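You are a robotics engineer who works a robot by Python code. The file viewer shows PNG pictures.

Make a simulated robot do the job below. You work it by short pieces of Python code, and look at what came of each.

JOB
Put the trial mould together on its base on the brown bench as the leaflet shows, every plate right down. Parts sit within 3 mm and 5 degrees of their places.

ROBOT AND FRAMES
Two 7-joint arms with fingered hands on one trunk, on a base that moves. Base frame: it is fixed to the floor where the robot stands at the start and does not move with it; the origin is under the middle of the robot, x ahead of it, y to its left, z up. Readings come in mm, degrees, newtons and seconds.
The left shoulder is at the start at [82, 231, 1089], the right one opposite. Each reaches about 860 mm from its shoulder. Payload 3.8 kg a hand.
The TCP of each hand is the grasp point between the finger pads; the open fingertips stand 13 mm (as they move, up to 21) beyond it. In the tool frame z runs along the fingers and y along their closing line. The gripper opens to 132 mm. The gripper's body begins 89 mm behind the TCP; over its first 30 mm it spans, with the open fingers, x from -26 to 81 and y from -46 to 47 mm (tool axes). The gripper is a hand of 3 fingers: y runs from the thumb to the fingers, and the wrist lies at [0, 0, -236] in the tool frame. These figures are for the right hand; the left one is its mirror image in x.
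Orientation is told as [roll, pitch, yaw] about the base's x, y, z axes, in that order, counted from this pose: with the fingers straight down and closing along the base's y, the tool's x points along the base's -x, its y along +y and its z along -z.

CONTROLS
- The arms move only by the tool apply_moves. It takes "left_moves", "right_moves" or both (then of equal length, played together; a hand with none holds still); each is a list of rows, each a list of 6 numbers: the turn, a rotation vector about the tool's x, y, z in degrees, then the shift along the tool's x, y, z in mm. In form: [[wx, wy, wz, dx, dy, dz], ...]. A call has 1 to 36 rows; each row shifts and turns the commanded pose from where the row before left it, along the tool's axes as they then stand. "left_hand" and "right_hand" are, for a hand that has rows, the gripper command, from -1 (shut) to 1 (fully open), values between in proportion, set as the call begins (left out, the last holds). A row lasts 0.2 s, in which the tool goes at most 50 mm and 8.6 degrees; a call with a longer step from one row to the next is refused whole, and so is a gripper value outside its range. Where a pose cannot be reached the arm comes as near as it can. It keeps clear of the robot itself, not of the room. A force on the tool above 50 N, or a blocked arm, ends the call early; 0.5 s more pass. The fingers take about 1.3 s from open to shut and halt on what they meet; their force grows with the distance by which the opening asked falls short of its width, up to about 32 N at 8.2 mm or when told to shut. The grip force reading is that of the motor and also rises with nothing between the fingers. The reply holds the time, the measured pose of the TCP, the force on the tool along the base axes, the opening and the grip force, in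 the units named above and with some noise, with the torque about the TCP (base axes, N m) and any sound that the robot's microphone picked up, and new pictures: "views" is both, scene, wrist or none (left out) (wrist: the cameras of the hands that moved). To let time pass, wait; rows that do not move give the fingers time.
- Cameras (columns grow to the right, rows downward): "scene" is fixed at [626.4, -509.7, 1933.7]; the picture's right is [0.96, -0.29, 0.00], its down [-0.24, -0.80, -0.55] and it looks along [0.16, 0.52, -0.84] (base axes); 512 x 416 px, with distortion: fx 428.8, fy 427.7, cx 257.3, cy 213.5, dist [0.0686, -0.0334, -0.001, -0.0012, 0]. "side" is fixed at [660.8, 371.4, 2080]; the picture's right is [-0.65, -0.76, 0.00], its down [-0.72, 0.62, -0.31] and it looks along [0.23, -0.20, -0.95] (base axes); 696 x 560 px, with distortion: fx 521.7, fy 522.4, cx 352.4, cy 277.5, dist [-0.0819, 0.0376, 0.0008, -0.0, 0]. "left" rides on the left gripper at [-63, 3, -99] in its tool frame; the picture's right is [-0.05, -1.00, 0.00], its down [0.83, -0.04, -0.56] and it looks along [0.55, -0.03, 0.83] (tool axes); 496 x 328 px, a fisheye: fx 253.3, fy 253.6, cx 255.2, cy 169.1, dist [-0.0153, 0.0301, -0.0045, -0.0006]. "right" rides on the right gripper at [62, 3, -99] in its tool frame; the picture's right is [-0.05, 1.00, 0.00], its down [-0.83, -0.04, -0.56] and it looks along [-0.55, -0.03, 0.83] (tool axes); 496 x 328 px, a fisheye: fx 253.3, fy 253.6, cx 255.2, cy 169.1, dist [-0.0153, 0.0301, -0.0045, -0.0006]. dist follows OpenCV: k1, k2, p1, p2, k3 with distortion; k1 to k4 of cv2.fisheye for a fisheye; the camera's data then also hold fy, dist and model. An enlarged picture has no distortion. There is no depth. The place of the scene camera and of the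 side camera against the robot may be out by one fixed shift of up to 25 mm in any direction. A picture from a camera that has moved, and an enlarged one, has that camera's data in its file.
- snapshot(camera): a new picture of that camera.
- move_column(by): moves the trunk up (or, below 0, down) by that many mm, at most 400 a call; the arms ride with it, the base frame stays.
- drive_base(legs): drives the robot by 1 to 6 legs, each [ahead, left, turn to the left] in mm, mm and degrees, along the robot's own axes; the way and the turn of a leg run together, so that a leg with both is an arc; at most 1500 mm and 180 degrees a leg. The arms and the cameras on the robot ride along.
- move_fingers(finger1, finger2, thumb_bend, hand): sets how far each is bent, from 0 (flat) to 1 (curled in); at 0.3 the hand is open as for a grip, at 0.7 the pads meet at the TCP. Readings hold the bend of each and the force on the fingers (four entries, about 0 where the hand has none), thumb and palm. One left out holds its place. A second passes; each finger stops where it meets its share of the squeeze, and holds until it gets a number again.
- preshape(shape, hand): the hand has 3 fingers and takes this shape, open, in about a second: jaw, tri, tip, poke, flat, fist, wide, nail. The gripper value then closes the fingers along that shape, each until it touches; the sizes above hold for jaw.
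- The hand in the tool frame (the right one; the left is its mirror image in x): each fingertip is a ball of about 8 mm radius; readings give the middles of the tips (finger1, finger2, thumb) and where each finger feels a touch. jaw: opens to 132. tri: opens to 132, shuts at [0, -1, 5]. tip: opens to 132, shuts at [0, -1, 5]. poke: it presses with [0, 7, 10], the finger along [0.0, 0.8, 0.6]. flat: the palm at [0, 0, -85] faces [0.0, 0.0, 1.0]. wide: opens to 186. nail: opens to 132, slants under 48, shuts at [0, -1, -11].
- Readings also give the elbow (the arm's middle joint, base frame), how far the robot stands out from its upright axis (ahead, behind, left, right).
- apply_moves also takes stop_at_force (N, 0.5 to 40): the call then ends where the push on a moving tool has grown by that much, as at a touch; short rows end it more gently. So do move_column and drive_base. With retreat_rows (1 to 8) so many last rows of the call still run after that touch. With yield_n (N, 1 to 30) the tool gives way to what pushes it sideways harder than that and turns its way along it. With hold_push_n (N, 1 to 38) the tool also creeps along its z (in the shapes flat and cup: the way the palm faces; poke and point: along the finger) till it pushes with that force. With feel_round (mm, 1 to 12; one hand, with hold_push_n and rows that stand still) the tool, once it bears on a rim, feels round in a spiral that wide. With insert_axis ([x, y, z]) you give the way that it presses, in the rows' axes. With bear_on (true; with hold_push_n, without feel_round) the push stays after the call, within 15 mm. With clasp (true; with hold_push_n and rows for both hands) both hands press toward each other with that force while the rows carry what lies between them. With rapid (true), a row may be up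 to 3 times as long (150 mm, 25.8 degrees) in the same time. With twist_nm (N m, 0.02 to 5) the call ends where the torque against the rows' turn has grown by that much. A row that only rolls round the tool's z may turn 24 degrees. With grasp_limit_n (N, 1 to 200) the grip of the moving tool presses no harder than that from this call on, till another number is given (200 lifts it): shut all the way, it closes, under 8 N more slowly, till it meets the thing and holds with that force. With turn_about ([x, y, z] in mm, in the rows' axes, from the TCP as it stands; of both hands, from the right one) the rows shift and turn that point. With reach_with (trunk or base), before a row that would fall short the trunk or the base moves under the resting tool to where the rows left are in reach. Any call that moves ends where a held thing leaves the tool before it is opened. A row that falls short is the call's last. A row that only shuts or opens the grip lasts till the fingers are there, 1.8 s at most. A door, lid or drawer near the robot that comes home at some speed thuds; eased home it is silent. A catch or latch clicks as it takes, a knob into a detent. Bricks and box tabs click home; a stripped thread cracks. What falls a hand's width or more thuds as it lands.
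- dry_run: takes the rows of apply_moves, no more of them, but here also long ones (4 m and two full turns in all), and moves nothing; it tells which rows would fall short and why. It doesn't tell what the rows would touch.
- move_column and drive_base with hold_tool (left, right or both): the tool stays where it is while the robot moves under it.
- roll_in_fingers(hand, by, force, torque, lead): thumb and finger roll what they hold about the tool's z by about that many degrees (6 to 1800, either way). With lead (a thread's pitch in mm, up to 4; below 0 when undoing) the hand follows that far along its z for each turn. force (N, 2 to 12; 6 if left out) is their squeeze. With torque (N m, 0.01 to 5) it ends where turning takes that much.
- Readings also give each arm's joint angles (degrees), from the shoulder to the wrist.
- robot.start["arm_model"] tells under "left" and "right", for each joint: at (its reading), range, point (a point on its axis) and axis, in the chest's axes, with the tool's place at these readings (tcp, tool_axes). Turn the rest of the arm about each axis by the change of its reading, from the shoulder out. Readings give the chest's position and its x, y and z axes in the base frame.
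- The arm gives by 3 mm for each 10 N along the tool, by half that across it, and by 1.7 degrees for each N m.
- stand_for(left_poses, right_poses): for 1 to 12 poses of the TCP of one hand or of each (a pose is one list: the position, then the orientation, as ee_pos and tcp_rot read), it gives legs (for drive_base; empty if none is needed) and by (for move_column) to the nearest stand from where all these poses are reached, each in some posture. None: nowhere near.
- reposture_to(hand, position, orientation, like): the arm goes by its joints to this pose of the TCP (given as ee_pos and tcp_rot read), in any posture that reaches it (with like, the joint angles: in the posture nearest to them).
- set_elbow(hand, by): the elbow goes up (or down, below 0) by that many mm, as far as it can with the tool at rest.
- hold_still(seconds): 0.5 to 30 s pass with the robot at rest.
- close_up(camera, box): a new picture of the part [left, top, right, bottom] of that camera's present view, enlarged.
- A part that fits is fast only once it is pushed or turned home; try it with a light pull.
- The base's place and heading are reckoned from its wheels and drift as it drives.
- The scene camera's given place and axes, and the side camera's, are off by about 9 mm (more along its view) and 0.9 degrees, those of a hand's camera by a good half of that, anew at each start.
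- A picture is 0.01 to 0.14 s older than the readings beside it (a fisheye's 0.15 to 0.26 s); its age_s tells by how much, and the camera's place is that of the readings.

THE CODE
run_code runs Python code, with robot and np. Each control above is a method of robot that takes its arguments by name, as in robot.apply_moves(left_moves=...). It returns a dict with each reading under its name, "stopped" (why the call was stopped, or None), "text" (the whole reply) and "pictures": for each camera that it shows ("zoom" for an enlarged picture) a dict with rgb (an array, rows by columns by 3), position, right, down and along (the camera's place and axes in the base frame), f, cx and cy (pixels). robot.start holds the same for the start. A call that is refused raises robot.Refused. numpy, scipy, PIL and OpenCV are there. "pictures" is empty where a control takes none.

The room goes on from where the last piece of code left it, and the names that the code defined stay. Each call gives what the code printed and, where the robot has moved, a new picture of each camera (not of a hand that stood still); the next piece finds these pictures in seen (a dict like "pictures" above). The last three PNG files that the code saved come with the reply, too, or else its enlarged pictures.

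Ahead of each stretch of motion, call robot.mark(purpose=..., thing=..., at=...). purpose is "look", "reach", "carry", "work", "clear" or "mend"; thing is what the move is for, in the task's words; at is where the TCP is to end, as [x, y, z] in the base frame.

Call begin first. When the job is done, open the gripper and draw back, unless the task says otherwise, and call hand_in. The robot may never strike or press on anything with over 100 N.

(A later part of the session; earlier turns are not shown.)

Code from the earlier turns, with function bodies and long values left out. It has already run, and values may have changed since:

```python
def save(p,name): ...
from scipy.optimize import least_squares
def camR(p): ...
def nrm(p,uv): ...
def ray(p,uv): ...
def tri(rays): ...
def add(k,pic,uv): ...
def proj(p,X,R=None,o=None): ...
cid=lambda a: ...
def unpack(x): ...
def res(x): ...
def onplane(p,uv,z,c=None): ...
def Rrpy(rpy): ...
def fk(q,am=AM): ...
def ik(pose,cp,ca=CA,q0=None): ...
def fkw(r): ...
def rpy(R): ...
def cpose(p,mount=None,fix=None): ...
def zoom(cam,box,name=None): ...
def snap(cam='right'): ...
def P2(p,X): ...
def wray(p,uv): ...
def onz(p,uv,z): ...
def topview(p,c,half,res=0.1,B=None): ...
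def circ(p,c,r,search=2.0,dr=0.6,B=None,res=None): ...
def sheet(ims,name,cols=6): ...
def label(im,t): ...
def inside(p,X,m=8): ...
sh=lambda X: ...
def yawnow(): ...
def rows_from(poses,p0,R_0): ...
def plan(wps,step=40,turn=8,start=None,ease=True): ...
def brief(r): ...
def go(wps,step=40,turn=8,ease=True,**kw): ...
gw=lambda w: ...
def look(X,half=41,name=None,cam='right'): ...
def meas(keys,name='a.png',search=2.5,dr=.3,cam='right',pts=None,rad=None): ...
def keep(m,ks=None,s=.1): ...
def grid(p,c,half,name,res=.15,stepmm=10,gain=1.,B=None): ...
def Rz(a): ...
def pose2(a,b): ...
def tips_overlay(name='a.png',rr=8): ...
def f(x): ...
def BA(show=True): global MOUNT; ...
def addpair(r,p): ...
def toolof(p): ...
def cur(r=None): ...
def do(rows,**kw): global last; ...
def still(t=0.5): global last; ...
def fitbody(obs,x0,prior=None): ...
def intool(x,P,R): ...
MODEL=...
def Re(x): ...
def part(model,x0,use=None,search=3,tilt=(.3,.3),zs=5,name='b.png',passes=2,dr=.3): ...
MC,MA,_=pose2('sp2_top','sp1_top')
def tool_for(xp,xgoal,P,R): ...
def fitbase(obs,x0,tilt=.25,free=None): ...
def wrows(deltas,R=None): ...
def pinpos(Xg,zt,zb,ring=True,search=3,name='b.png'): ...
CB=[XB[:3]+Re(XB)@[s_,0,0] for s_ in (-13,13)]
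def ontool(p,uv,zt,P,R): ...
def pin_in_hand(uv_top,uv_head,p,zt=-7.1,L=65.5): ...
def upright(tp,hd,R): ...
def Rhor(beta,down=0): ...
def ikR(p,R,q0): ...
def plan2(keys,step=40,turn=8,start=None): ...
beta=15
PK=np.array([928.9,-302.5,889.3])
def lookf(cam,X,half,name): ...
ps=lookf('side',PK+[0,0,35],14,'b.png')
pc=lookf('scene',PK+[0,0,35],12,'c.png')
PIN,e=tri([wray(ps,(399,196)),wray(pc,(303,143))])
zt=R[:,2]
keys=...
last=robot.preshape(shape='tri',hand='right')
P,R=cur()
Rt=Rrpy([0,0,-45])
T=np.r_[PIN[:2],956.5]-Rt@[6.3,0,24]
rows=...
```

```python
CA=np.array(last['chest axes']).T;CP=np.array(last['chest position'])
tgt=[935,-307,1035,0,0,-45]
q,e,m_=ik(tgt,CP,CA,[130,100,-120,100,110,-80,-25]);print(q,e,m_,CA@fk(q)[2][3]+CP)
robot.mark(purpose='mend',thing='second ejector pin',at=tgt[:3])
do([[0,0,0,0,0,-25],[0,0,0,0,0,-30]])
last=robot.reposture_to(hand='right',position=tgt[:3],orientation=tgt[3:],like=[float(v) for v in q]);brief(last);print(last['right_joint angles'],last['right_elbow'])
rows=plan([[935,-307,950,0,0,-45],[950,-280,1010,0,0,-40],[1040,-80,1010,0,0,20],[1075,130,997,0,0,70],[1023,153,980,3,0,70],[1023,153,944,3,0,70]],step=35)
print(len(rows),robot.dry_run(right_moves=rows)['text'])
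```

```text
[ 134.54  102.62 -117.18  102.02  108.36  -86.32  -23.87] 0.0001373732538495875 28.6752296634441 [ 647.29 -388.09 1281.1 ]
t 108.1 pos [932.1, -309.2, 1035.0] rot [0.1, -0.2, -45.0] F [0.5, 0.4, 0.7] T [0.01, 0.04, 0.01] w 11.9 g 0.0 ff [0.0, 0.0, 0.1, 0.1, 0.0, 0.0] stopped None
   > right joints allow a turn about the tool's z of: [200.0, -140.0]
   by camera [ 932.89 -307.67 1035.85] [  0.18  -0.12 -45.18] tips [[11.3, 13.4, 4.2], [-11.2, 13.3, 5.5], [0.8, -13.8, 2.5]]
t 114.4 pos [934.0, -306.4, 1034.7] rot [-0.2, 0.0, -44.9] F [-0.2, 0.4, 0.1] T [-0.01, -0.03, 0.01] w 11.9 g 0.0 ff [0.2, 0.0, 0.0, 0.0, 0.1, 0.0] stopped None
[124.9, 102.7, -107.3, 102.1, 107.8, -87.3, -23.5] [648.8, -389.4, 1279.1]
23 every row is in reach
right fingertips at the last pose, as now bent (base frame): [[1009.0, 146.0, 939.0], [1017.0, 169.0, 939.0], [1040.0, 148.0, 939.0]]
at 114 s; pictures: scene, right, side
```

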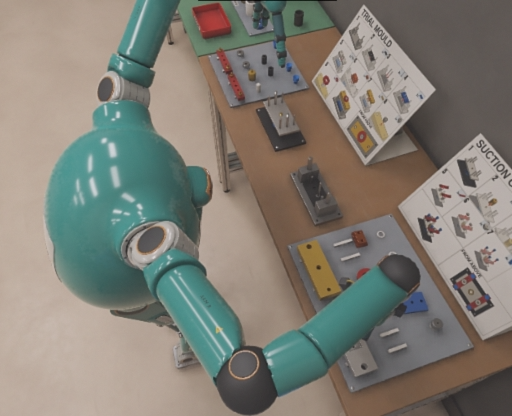

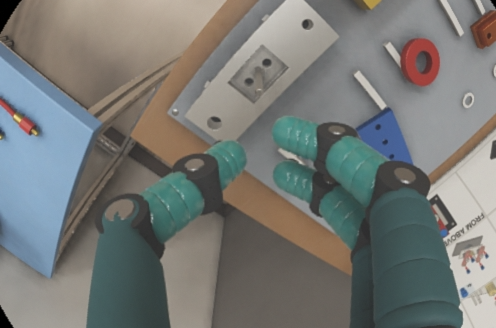

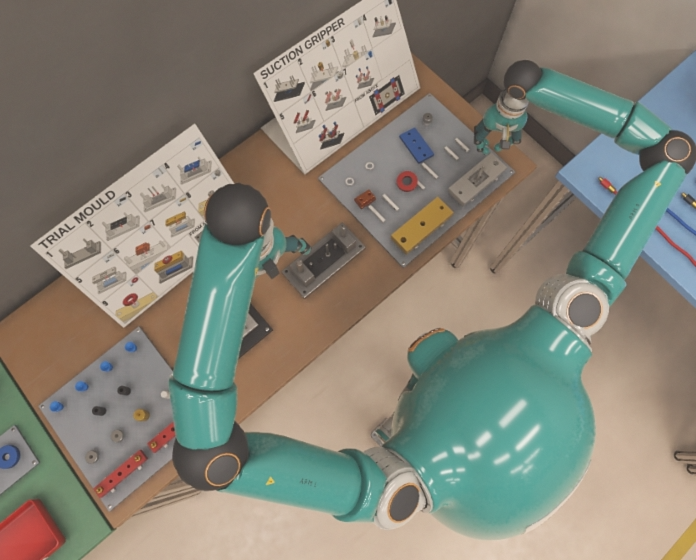

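```python
robot.mark(purpose='reach',thing='second ejector pin',at=[PIN[0]+4,PIN[1]-4,949])
P,R=cur();Rt=Rrpy([0,0,-45]);T=np.r_[PIN[:2],956.1]-Rt@[6.3,0,22]
do(plan2([(T,Rt)],step=20)+[[0]*6]*3,grasp_limit_n=4);print(last['right_bend'])
GC,GA,GL=pose2('g_big','g_small');print(GC,GA,GL)
MODEL['grey']={'big':((-66,0,0),7.6),'small':((66,0,0),5.0),'p1':((-13,0,-10.2),4.0),'p2':((13,0,-10.2),4.0)}
def pin_vs_grey():
    xg=part(MODEL['grey'],[GC[0],GC[1],GC[2],0,0,GA],search=3,tilt=(.15,.15),zs=3,name='c.png')
    d=xg[:3]-GC;P,R=cur();X=PIN+d;c=circ(look(X,41),X,1.95,search=2,dr=.15);sheet([c['vis']],'b.png',1)
    print('frame offset',d,'top',c['X'],c['r'],'in tool',R.T@(c['X']-P));return R.T@(c['X']-P)
ta=pin_vs_grey()
ph=zoom('right',[190,70,330,210],'a.png')
```

```text
t 115.8 pos [936.3, -305.8, 976.1] rot [0.0, -0.2, -44.9] F [-0.2, 0.0, -0.1] T [0.0, 0.0, 0.02] w 11.9 g 0.1 ff [0.0, 0.0, 0.0, 0.0, 0.0, 0.0] stopped None
   > right joints allow a turn about the tool's z of: [190.0, -150.0]
   by camera [ 935.67 -306.24  977.5 ] [  0.08  -0.34 -45.01] tips [[11.3, 13.4, 4.2], [-12.8, 13.9, 4.5], [0.4, -15.6, 4.0]]
[0.67, 0.67, 0.66]
[ 928.99 -302.47  899.45] 90.92880401643248 131.78074344552718
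part [ 928.24 -302.04  900.22    0.02    0.11   90.89] res [0.03 0.07 0.15 1.16]
frame offset [-0.75  0.44  0.77] top [ 928.82 -301.69  956.83] 2.0 in tool [ 8.18 -1.66 20.62]
at 116 s; pictures: scene, right, side, c.png, b.png, a.png
```

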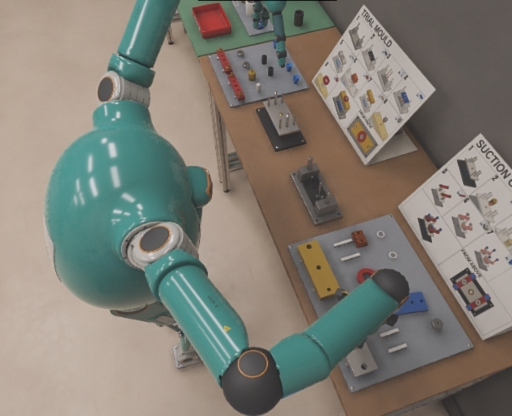

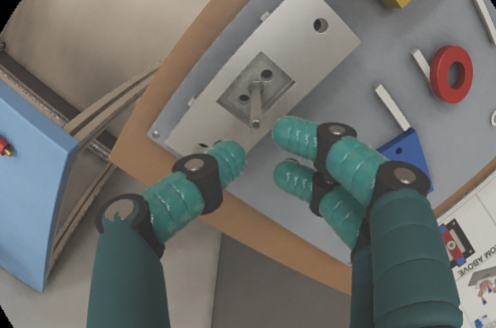

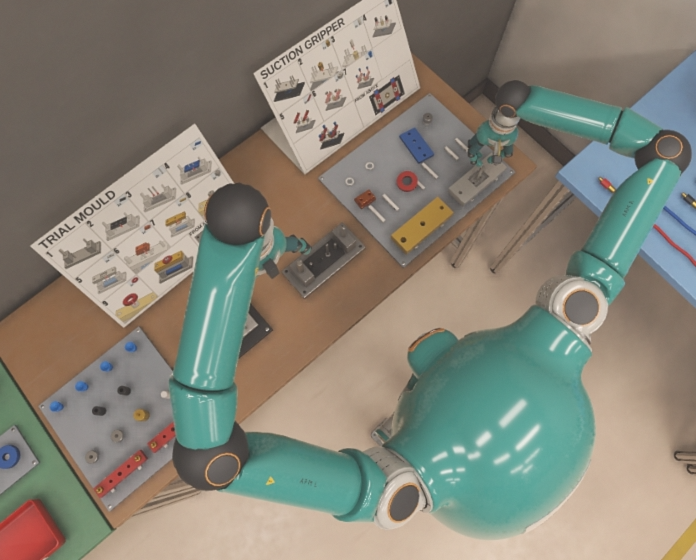

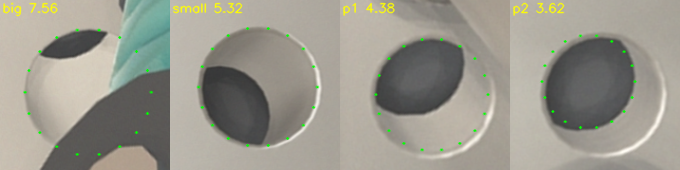

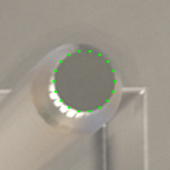

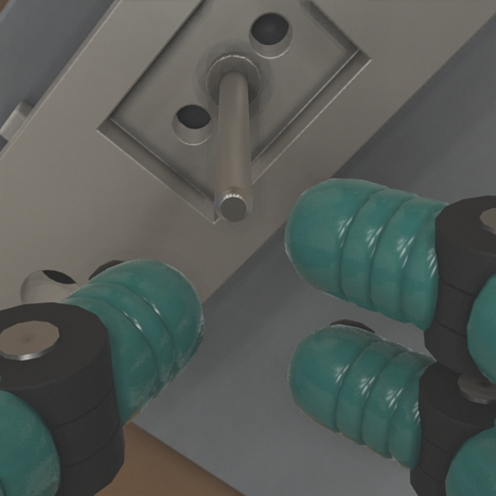

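```python
do([[0,0,0,ta[0]-6.4,ta[1]+.6,8],[0,0,0,0,0,11],[0,0,0,0,0,ta[2]+7.1-19]]+[[0]*6]*3)
MODEL['grey'].update(p1=((-13,0,-10.2),4.5),p2=((13,0,-10.2),4.5),small=((66,0,0),5.15))
P,R=cur();ph=zoom('right',[190,70,330,210],'a.png')
X=P+R@[6.4,-.6,-7.1];c=circ(look(X,41),X,1.95,search=2.5,dr=.15);sheet([c['vis']],'b.png',1);tb=R.T@(c['X']-P);print(tb,c['r'])
```

```text
t 117.1 pos [933.7, -305.7, 949.3] rot [0.0, -0.3, -45.0] F [-0.1, -0.3, 0.0] T [0.01, -0.04, 0.01] w 11.9 g 0.1 ff [0.0, 0.0, 0.0, 0.1, 0.0, 0.0] stopped None
   > right joints allow a turn about the tool's z of: [190.0, -150.0]
   by camera [ 933.13 -306.13  949.72] [  0.13  -0.36 -45.05] tips [[11.3, 13.4, 4.2], [-12.8, 13.9, 4.5], [0.4, -15.6, 4.0]]
[ 6.29 -0.22 -7.1 ] 2.0125
at 117 s; pictures: scene, right, side, a.png, b.png
```

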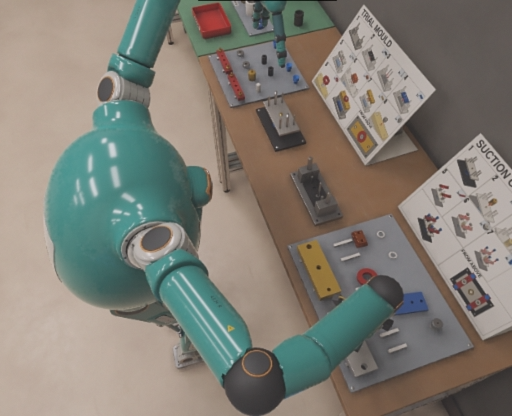

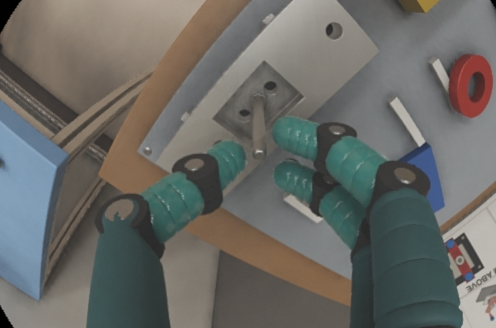

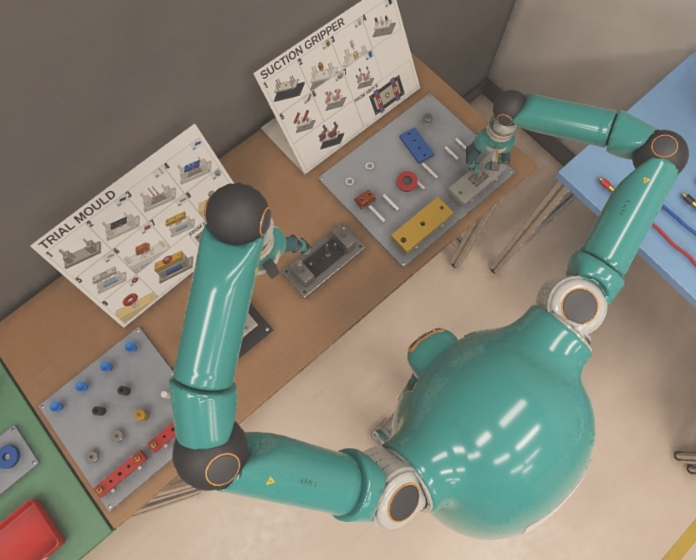

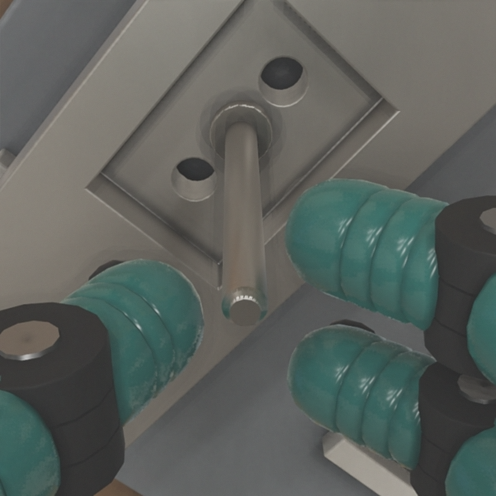

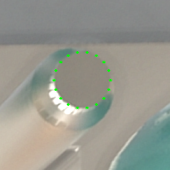

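```python
do([[0]*6]*4,right_hand=gw(3.5));print(last['right_bend'])
ph=zoom('right',[190,70,330,210],'a.png')
P,R=cur();X=P+R@[6.3,-.2,-7.1];c=circ(look(X,41),X,1.95,search=2.5,dr=.15);sheet([c['vis']],'b.png',1);tb=R.T@(c['X']-P);print(tb,c['r'])
```

```text
t 119.1 pos [933.7, -305.7, 949.5] rot [-0.1, -0.4, -44.9] F [0.0, -0.1, -0.2] T [-0.02, -0.01, 0.02] w 4.3 g 3.9 ff [1.0, 0.1, 0.0, 0.0, 0.9, 0.0] stopped None
   > right joints allow a turn about the tool's z of: [190.0, -150.0]
   by camera [ 933.15 -306.14  949.83] [  0.14  -0.37 -45.05] tips [[12.1, 8.5, 3.7], [-12.1, 5.9, 4.6], [-0.7, -8.7, 3.6]]
[0.7, 0.71, 0.69]
[ 6.62 -0.13 -7.1 ] 2.0125
at 119 s; pictures: scene, right, side, a.png, b.png
```

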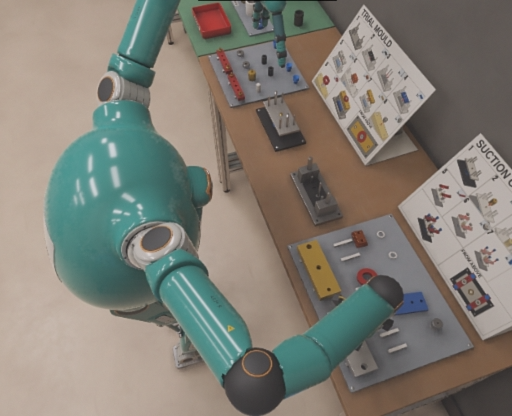

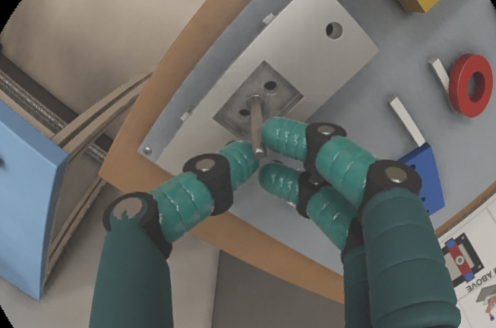

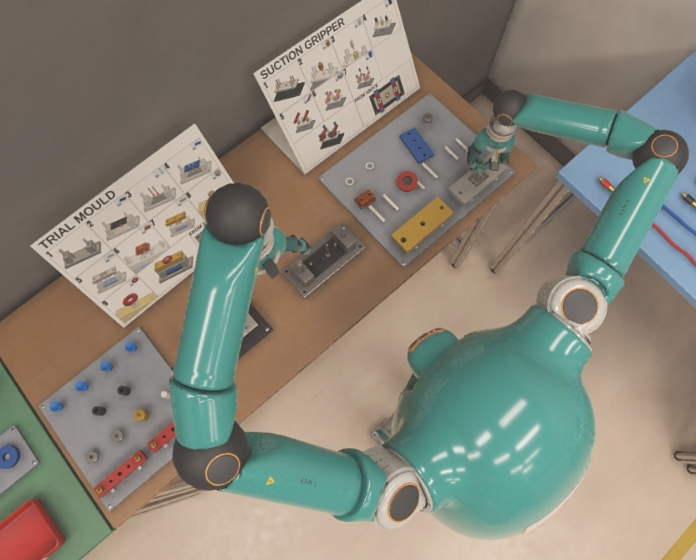

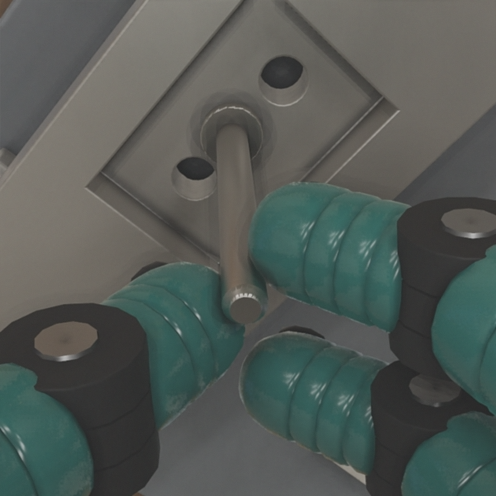

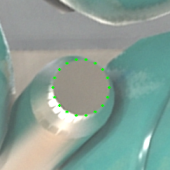

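```python
do([[0]*6]*4,right_hand=-1);print(last['right_bend'],last.get('right_touch'))
ph=zoom('right',[190,70,330,210],'a.png')
(tp,hd),vis=pin_in_hand((247,307),(232,133),ph,L=64.5);print(tp,hd);sheet(vis,'b.png',2)
```

```text
t 120.1 pos [933.7, -305.7, 949.5] rot [-0.1, -0.4, -44.9] F [-0.1, 0.3, -0.4] T [0.0, -0.02, 0.0] w 3.5 g 4.3 ff [1.1, 0.1, 0.0, 0.0, 1.0, 0.0] stopped None
   > right joints allow a turn about the tool's z of: [190.0, -150.0]
   by camera [ 933.15 -306.14  949.83] [  0.14  -0.37 -45.05] tips [[12.1, 8.5, 3.7], [-11.8, 5.4, 3.5], [-0.7, -8.7, 3.6]]
[0.7, 0.71, 0.69] [[7.3, 3.2, 4.3], None, [5.0, -2.4, 2.8]]
[ 6.73  0.11 -7.1 ] [ 6.88 -1.15 57.4 ]
at 120 s; pictures: scene, side, a.png, b.png
```

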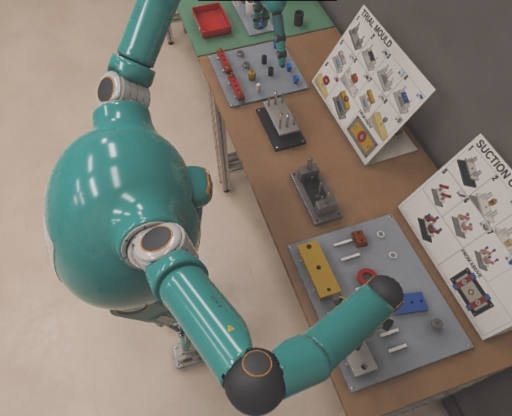

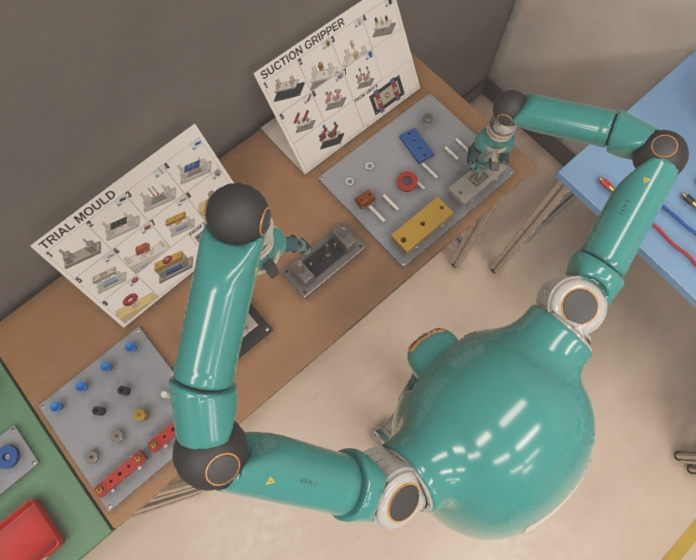

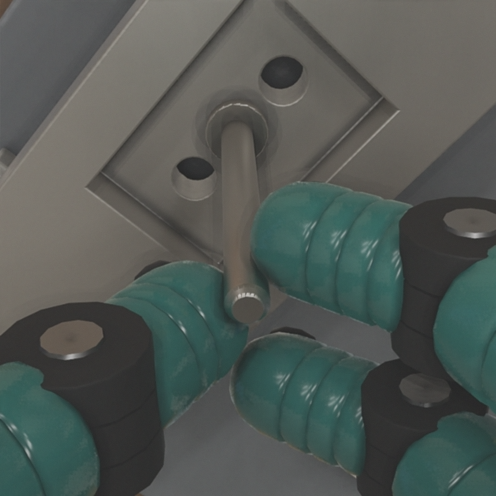

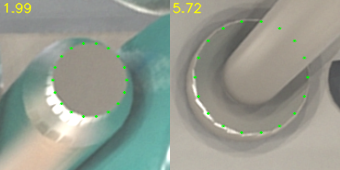

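```python
do([[0]*6]*4,grasp_limit_n=6.5);print(last['right_bend'],last.get('right_touch'))
ph=zoom('right',[190,70,330,210],'a.png')
(tp,hd),vis=pin_in_hand((247,305),(236,133),ph,L=64.5);print(tp,hd);sheet(vis,'b.png',2)
```

```text
t 121.0 pos [933.7, -305.7, 949.5] rot [-0.1, -0.4, -44.9] F [-0.7, 0.9, 0.0] T [-0.02, -0.04, -0.01] w 2.7 g 6.6 ff [3.1, 0.1, 0.1, 0.1, 3.6, 0.0] stopped None
   > right joints allow a turn about the tool's z of: [190.0, -150.0]
   by camera [ 933.25 -306.14  949.83] [  0.14  -0.37 -45.05] tips [[11.7, 8.0, 4.9], [-12.3, 3.6, 2.6], [0.1, -6.9, 1.1]]
[0.7, 0.72, 0.71] [[9.3, 2.7, 4.0], None, [2.1, -1.7, 3.1]]
[ 7.25  1.31 -7.1 ] [ 6.22 -1.73 57.4 ]
at 121 s; pictures: scene, side, a.png, b.png
```

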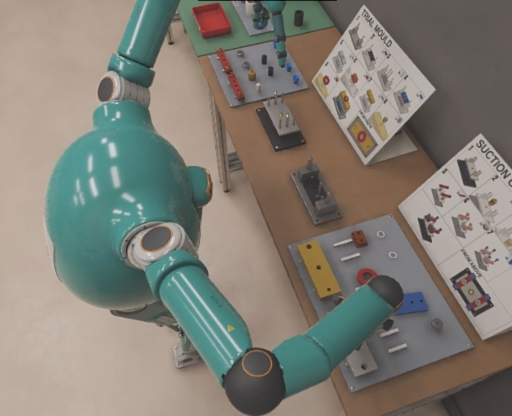

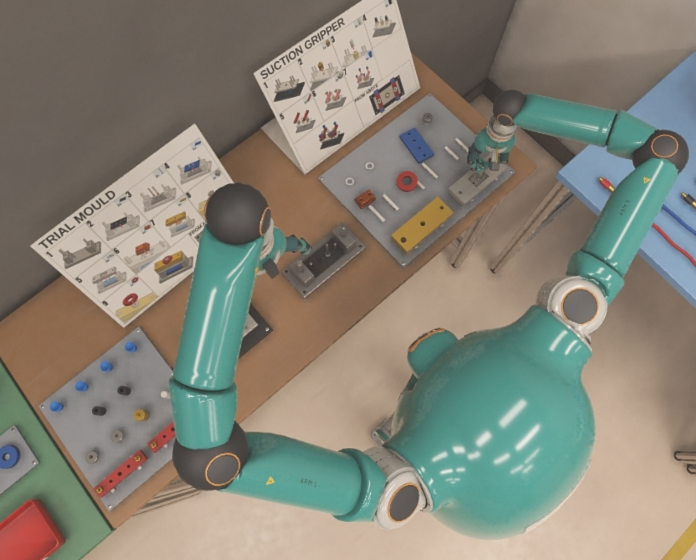

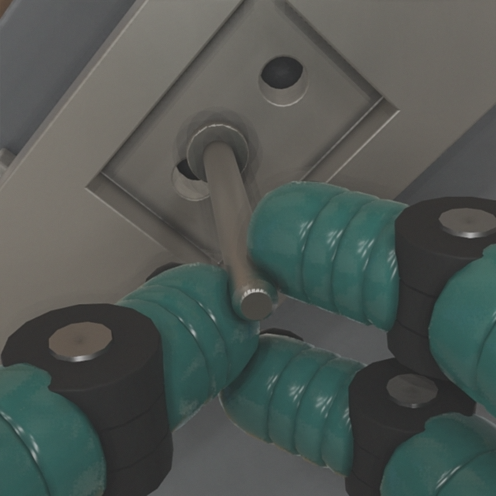

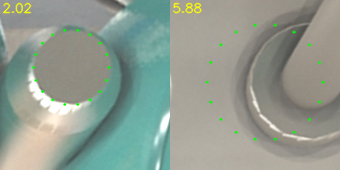

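```python
(tpa,hda),vis=pin_in_hand((256,303),(217,151),ph,zt=-8.7,L=64);print(tpa,hda)
do([[0,0,0,0,0,-4]]+[[0]*6]*6);print(last['right_bend'],last.get('right_touch'))
ph=zoom('right',[190,70,330,210],'a.png')
ps=lookf('side',PK+[0,0,35],14,'c.png')
```

```text
[ 8.2   1.32 -8.7 ] [ 3.59 -4.94 55.31]
t 122.5 pos [934.1, -307.5, 954.7] rot [-0.1, -0.4, -44.9] F [-0.6, -0.1, -0.1] T [-0.01, -0.02, -0.01] w 2.5 g 6.6 ff [2.8, 0.0, 0.0, 0.0, 3.3, 0.1] stopped None
   > right joints allow a turn about the tool's z of: [190.0, -150.0]
   by camera [ 933.09 -305.06  954.92] [  0.04  -0.35 -44.95] tips [[11.7, 8.0, 4.9], [-12.3, 3.6, 2.6], [0.1, -6.9, 1.1]]
[0.7, 0.72, 0.71] [[8.7, 2.0, 3.9], None, [3.1, -2.0, 3.3]]
at 123 s; pictures: scene, right, side, a.png, c.png
```

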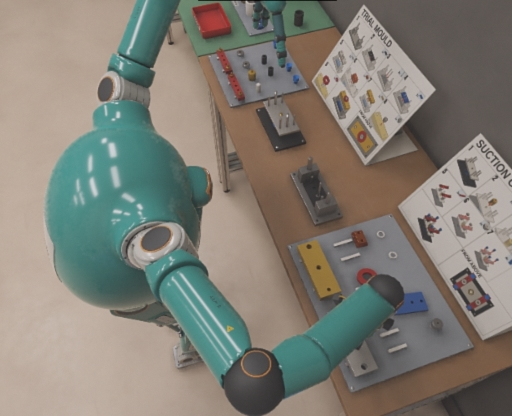

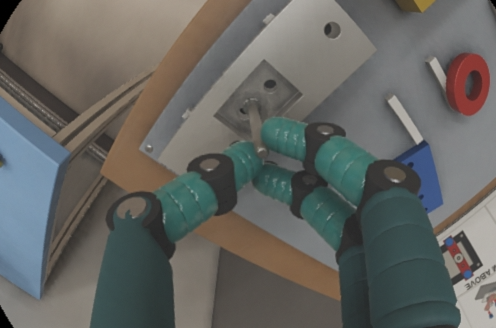

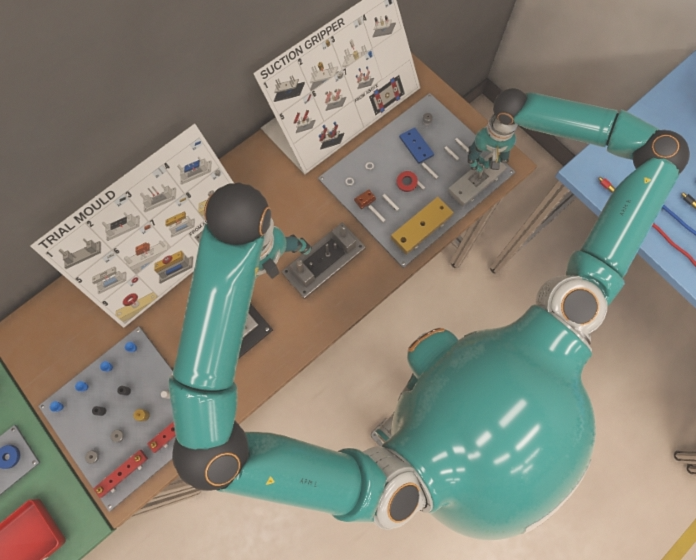

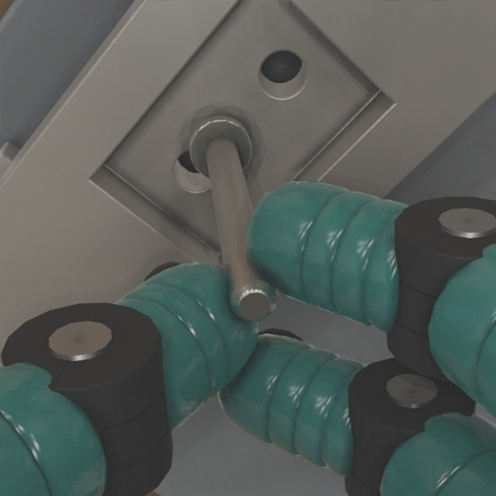

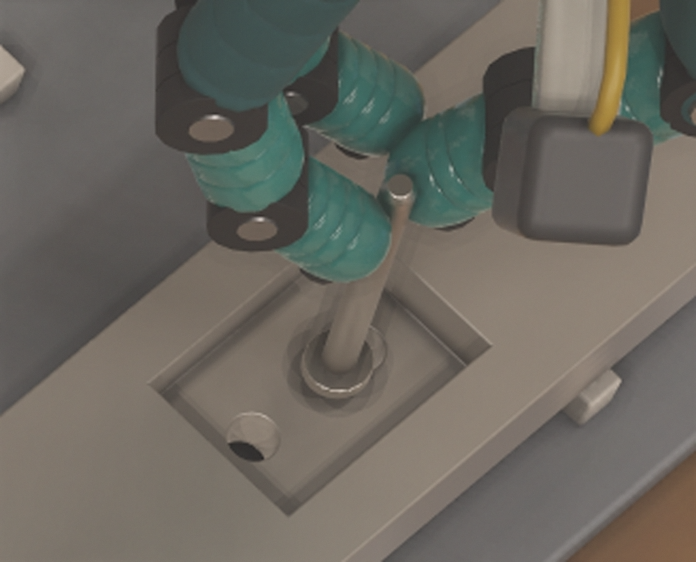

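```python
xg=part(MODEL['grey'],[GC[0],GC[1],GC[2],0,0,GA],use=['small','p2'],search=3,tilt=(.1,.1),zs=1.5,name='c.png');d=xg[:3]-GC;P,R=cur();print(d)
def trihand(uh,us):
    o,dd=wray(ps,us);X,e=tri([wray(ph,uh),(o+d,dd)]);return R.T@(X-P),e
a,ea=trihand((254,303),(399,188));b,eb=trihand((221,146),(338,360));print(a,ea,b,eb,np.linalg.norm(a-b))
(tp,hd),vis=pin_in_hand((254,303),(221,146),ph,zt=-8,L=64.3);print(tp,hd);sheet(vis,'b.png',2)
robot.mark(purpose='carry',thing='second ejector pin',at=[CB[1][0],CB[1][1]+6,946])
Rt=upright(tp,hd,Rrpy([0,0,70]));T=np.r_[CB[1][:2],922]-Rt@hd;print(T,rpy(Rt))
rows=plan2([(P+[0,0,22],R),([1000,-230,980],Rrpy([0,0,-15])),([1085,-30,985],Rrpy([2,2,45])),([1082,135,995],Rt),(T,Rt)],step=30,turn=7);print(len(rows))
do(rows+[[0]*6]*3);print(last['right_bend'],last.get('right_touch'))
ph=zoom('right',[190,50,330,190],'a.png')
```

```text
part [ 928.23 -301.36  901.55    0.     -0.     91.44] res [0.01 0.01]
[-0.76  1.12  2.11]
[ 8.16  1.   -8.63] [np.float64(0.34801026358025), np.float64(0.348010263580377)] [ 6.74 -3.79 51.13] [np.float64(0.3295185368965635), np.float64(0.329518536896828)] 59.976090523806555
[ 7.74  1.1  -8.  ] [ 4.11 -4.45 56.31]
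[1022.32  156.24  978.16] [ 4.93  3.22 70.14]
23
t 127.8 pos [1023.6, 154.8, 976.3] rot [4.9, 2.7, 70.1] F [0.0, -0.2, -0.1] T [0.04, 0.01, -0.01] w 2.5 g 6.2 ff [2.6, 0.1, 0.0, 0.0, 3.2, 0.0] stopped None
   > right joints allow a turn about the tool's z of: [290.0, -70.0]
   by camera [1024.1   155.07  976.96] [ 5.06  2.69 70.07] tips [[12.0, 7.9, 4.2], [-12.3, 3.6, 2.6], [0.1, -6.9, 1.1]]
[0.7, 0.72, 0.71] [[8.2, 2.8, 3.6], None, [3.1, -2.4, 3.0]]
at 128 s; pictures: scene, right, side, c.png, b.png, a.png
```

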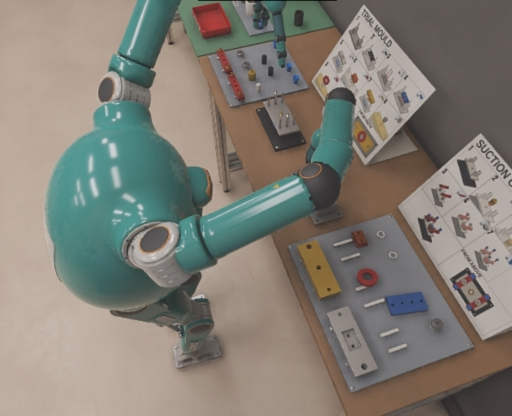

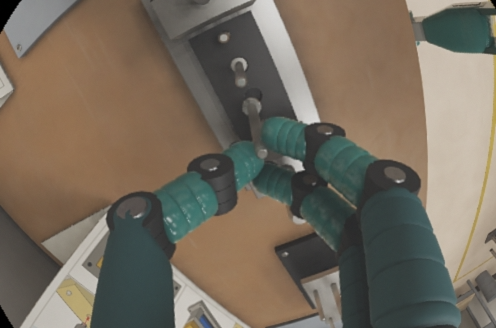

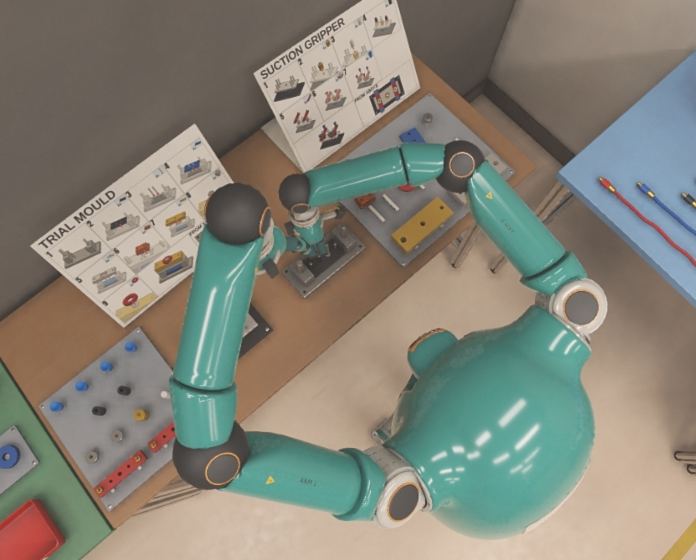

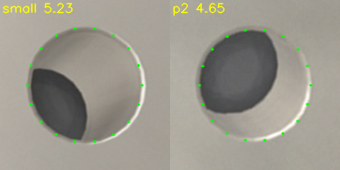

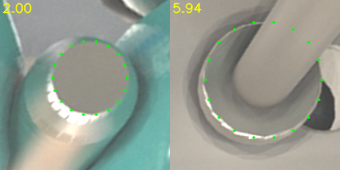

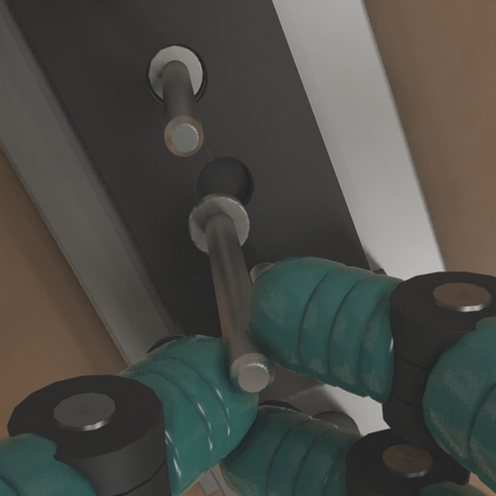

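```python
(tp,hd),vis=pin_in_hand((253,376),(219,224),ph,zt=-8,L=64.5);print(tp,hd)
P,R=cur()
xm=part(MODEL['base'],[1019.7,137.3,877.6,0,0,MA],use=['sp2'],search=3,tilt=(.1,.1),zs=.3,name=None,dr=.15);xm[5]=MA
X=xm[:3]+Re(xm)@[-13.78,0,9.3];c1=circ(look(X,41),X,6.7,search=2,dr=.2);vis.append(label(c1['vis'],f"{c1['r']:.2f}"))
X=xm[:3]+Re(xm)@[12.22,0,9.3];c2=circ(look(X,41),X,6.7,search=2,dr=.2);vis.append(label(c2['vis'],f"{c2['r']:.2f}"))
X=xm[:3]+Re(xm)@[-13.78,0,73.5];c3=circ(look(X,41),X,1.95,search=3,dr=.15);vis.append(label(c3['vis'],f"{c3['r']:.2f}"))
sheet(vis,'c.png',5);print(xm,c1['X'],c2['X'],c3['X'],np.linalg.norm(c1['X']-c2['X']))
MODEL['base'].update(cb1=((-13.78,0,9.3),6.7),cb2=((12.22,0,9.3),6.7))
xm=part(MODEL['base'],xm,use=['sp2','cb1','cb2','thin'],search=1.5,tilt=(.15,.15),zs=1.5,name='b.png',dr=.15)
X=xm[:3]+Re(xm)@[-13.78,0,73.5];c3=circ(look(X,41),X,1.95,search=3,dr=.15);print('first pin top',Re(xm).T@(c3['X']-xm[:3]))
```

```text
[ 7.66  0.96 -8.02] [ 4.12 -4.67 56.47]
part [1018.86  138.65  877.6    -0.     -0.     91.04] res [0.]
[1018.86  138.65  877.6    -0.     -0.     90.9 ] [1018.85  125.45  886.9 ] [1018.55  151.14  886.9 ] [1019.01  124.42  951.1 ] 25.69863866138486
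part [1018.69  138.79  878.61    0.11   -0.17   91.07] res [0.08 0.39 0.07]
first pin top [-14.34   0.16  73.5 ]
at 128 s; pictures: c.png, b.png
```

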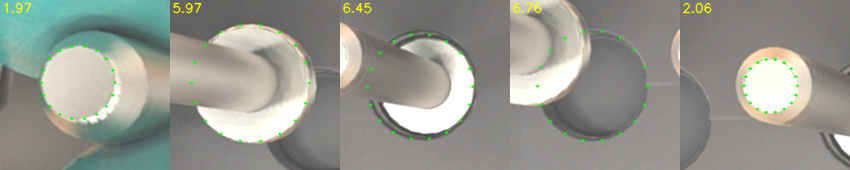

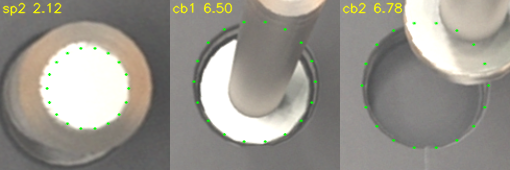

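```python
cb=xm[:3]+Re(xm)@[12.22,0,9.3];Rt=upright(tp,hd,R);T=cb+[0,0,8.5]-Rt@hd;print(T,rpy(Rt),P)
do(plan2([(T,Rt)],step=10)+[[0]*6]*3)
ph=zoom('right',[190,50,330,190],'a.png')
P,R=cur()
(tp2,hd2),vis=pin_in_hand(P2(ph,P+R@tp),P2(ph,P+R@hd),ph,zt=-8,L=64.5);print(tp2,hd2)
xm2=part(MODEL['base'],xm,use=['sp2','cb1','thin'],search=2.5,tilt=(.1,.1),zs=1.5,name='b.png',dr=.15)
cb=xm2[:3]+Re(xm2)@[12.22,0,9.3];print('cb',cb,'head',P+R@hd2,'top',P+R@tp2)
pz=look(P+R@hd2,22,'c.png');
```

```text
[1021.18  157.67  952.8 ] [ 4.99  3.13 70.06] [1024.1   155.07  976.96]
t 129.3 pos [1021.0, 156.9, 954.3] rot [4.9, 3.2, 70.0] F [0.1, 0.1, -1.3] T [0.02, -0.02, -0.01] w 2.5 g 6.4 ff [2.5, 0.1, 0.1, 0.0, 3.2, 0.1] stopped None
   > right joints allow a turn about the tool's z of: [290.0, -70.0]
   by camera [1021.03  156.54  954.19] [ 4.96  3.15 70.02] tips [[12.0, 7.9, 4.2], [-12.3, 3.6, 2.6], [0.1, -6.9, 1.1]]
[ 7.65  0.96 -8.  ] [ 4.14 -4.7  56.5 ]
part [1019.04  137.79  882.14    0.11   -0.2    90.79] res [0.02 0.02]
cb [1018.89  149.98  891.48] head [1018.37  149.8   897.81] top [1018.32  149.87  962.65]
at 129 s; pictures: scene, right, side, a.png, b.png, c.png
```

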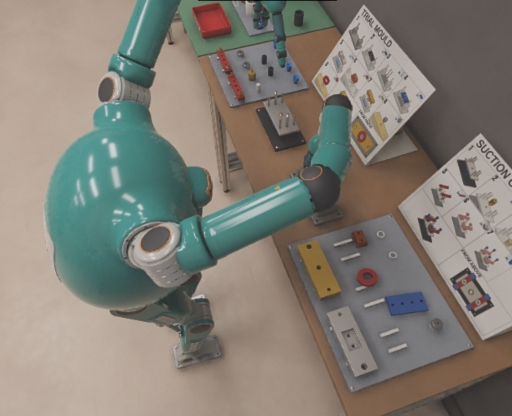

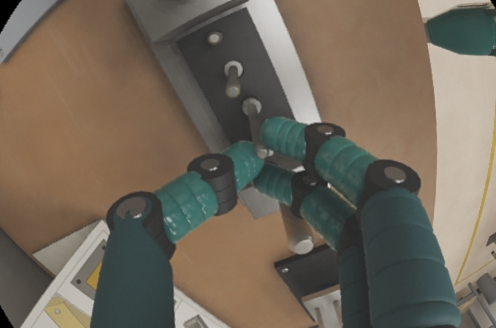

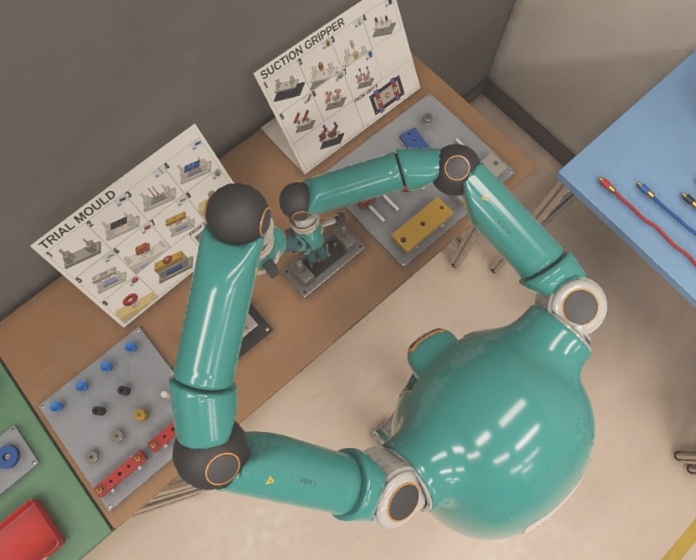

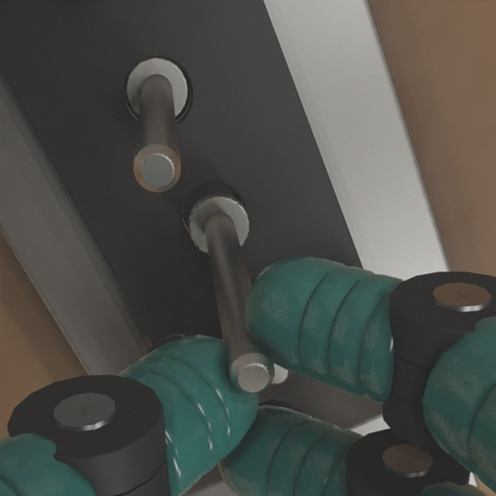

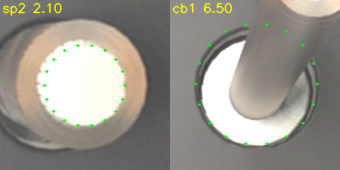

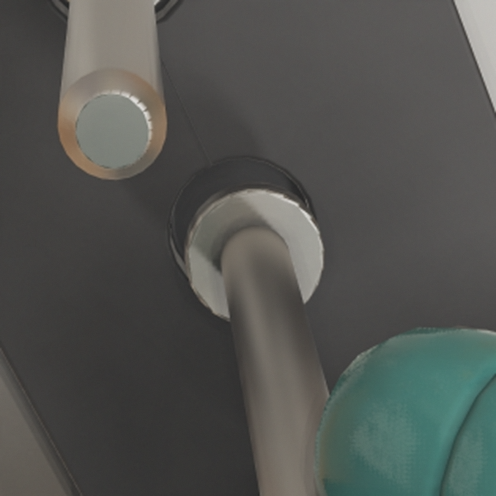

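```python
def circ3(p,uvs,z):
    Q=np.array([onz(p,u,z)[:2] for u in uvs]);s=least_squares(lambda x:np.linalg.norm(Q-x[:2],axis=1)-x[2],np.r_[Q.mean(0),6]);return s.x,np.abs(s.fun).max()
rim=[(168,240),(178,195),(205,167),(245,155),(285,170),(308,196),(315,222),(180,270)]
for z in (887,888.5,890): print(z,circ3(pz,rim,z))
print(circ3(pz,[(187,256),(200,212),(228,193),(255,189),(290,199),(315,225),(324,256),(316,287),(200,298),(222,318)],897.8))
ob=[(ph,(-13.78,0,9.3),(158,90))]
X=xm2[:3]+Re(xm2)@[66,0,93];print(P2(snap(),X))
for z in (877.6,879,880.5):
    a=onz(look(xm2[:3]+Re(xm2)@[-38,0,36.7],41),(0,0),z) if False else None
xm3=part(MODEL['base'],[1018.8,138.7,879,0,0,MA],use=['sp2','thick'],search=4,tilt=(.1,.1),zs=3,name='b.png',dr=.15);print(xm3[:3]+Re(xm3)@[12.22,0,9.3])
```

```text
887 (array([1019.04,  150.32,    6.74]), np.float64(0.10298306814852509))
888.5 (array([1018.95,  149.88,    6.68]), np.float64(0.10206005862530443))
890 (array([1018.86,  149.44,    6.62]), np.float64(0.10113704908692966))
(array([1018.34,  149.74,    5.95]), np.float64(0.18496005227103307))
[304.71 253.29]
part [1019.24  137.59  878.73    0.      0.     90.99] res [0. 0.]
[1019.03  149.81  888.03]
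at 129 s; pictures: b.png
```

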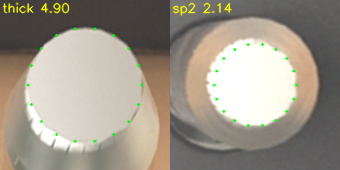

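```python
do(wrows([[.65,.15,-2.5],[0,0,-2.5],[0,0,-2],[0,0,-2],[0,0,-1.5],[0,0,-1]])+[[0]*6]*3,stop_at_force=2);print(last.get('right_mean force'),last.get('right_touch'))
ph=zoom('right',[190,50,330,190],'a.png')
P,R=cur()
(tp2,hd2),vis=pin_in_hand(P2(ph,P+R@tp),P2(ph,P+R@hd),ph,zt=-8,L=64.5);print(tp2,hd2)
xm3=part(MODEL['base'],xm3,use=['sp2','thick'],search=4,tilt=(.1,.1),zs=3,name='b.png',dr=.15)
cb=xm3[:3]+Re(xm3)@[12.22,0,9.3];print('cb',cb,'head',P+R@hd2,'top',P+R@tp2)
pz=look(P+R@hd2,22,'c.png');
```

```text
t 131.3 pos [1021.8, 157.4, 944.3] rot [4.9, 3.2, 70.0] F [-0.8, -0.3, -1.0] T [-0.02, -0.03, 0.0] w 2.5 g 6.7 ff [2.6, 0.1, 0.1, 0.2, 3.2, 0.0] stopped None
   > right joints allow a turn about the tool's z of: [290.0, -70.0]
   by camera [1021.21  157.26  943.72] [ 4.93  3.12 69.99] tips [[12.0, 7.9, 4.2], [-12.3, 3.6, 2.6], [0.1, -6.9, 1.1]]
[0.21, -0.05, -0.12] [[8.7, 2.5, 4.1], None, [2.5, -3.0, 3.7]]
[ 7.71  0.93 -8.  ] [ 3.83 -4.43 56.51]
part [1018.82  138.67  878.49    0.      0.     90.92] res [0. 0.]
cb [1018.63  150.89  887.79] head [1018.43  150.92  887.33] top [1018.51  150.52  952.18]
at 131 s; pictures: scene, right, side, a.png, b.png, c.png
```

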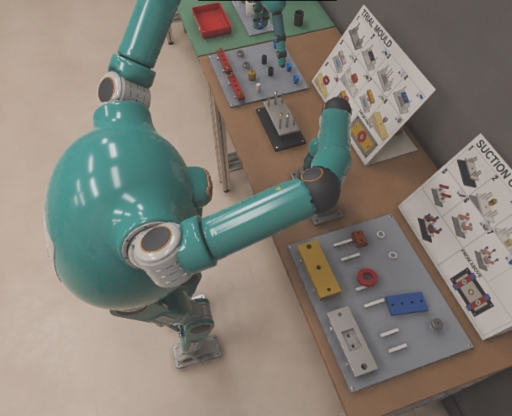

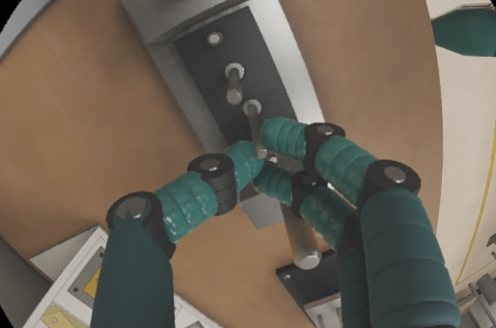

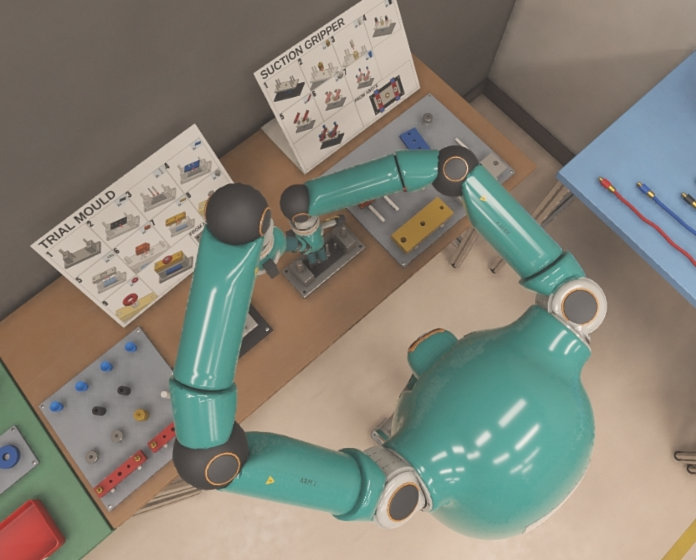

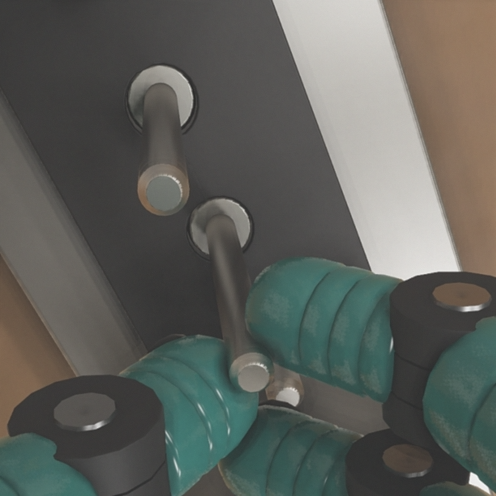

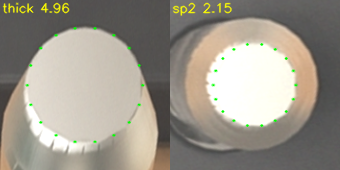

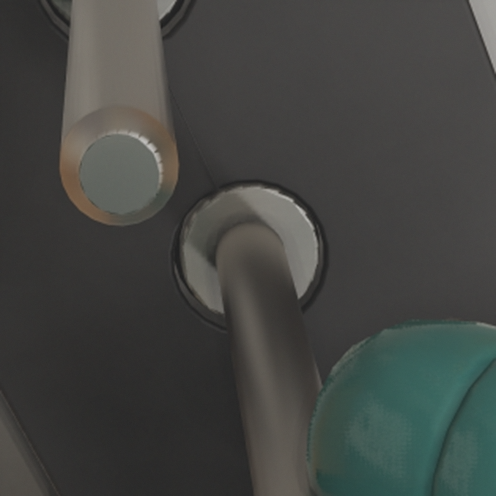

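```python
robot.mark(purpose='clear',thing='second ejector pin',at=[1021,157,990])
do([[0]*6]*4,right_hand=gw(14))
ph=zoom('right',[190,50,330,190],'a.png')
```

```text
t 133.1 pos [1021.8, 157.4, 944.5] rot [4.9, 3.2, 70.0] F [0.2, -0.4, 0.4] T [-0.01, 0.0, 0.01] w 14.4 g 0.1 ff [0.0, 0.1, 0.0, 0.1, 0.0, 0.0] stopped None
   > right joints allow a turn about the tool's z of: [290.0, -70.0]
   by camera [1021.22  157.27  943.82] [ 4.93  3.11 69.99] tips [[13.1, 13.6, 5.6], [-12.5, 15.7, 4.8], [-0.3, -15.3, 4.1]]
at 133 s; pictures: scene, right, side, a.png
```

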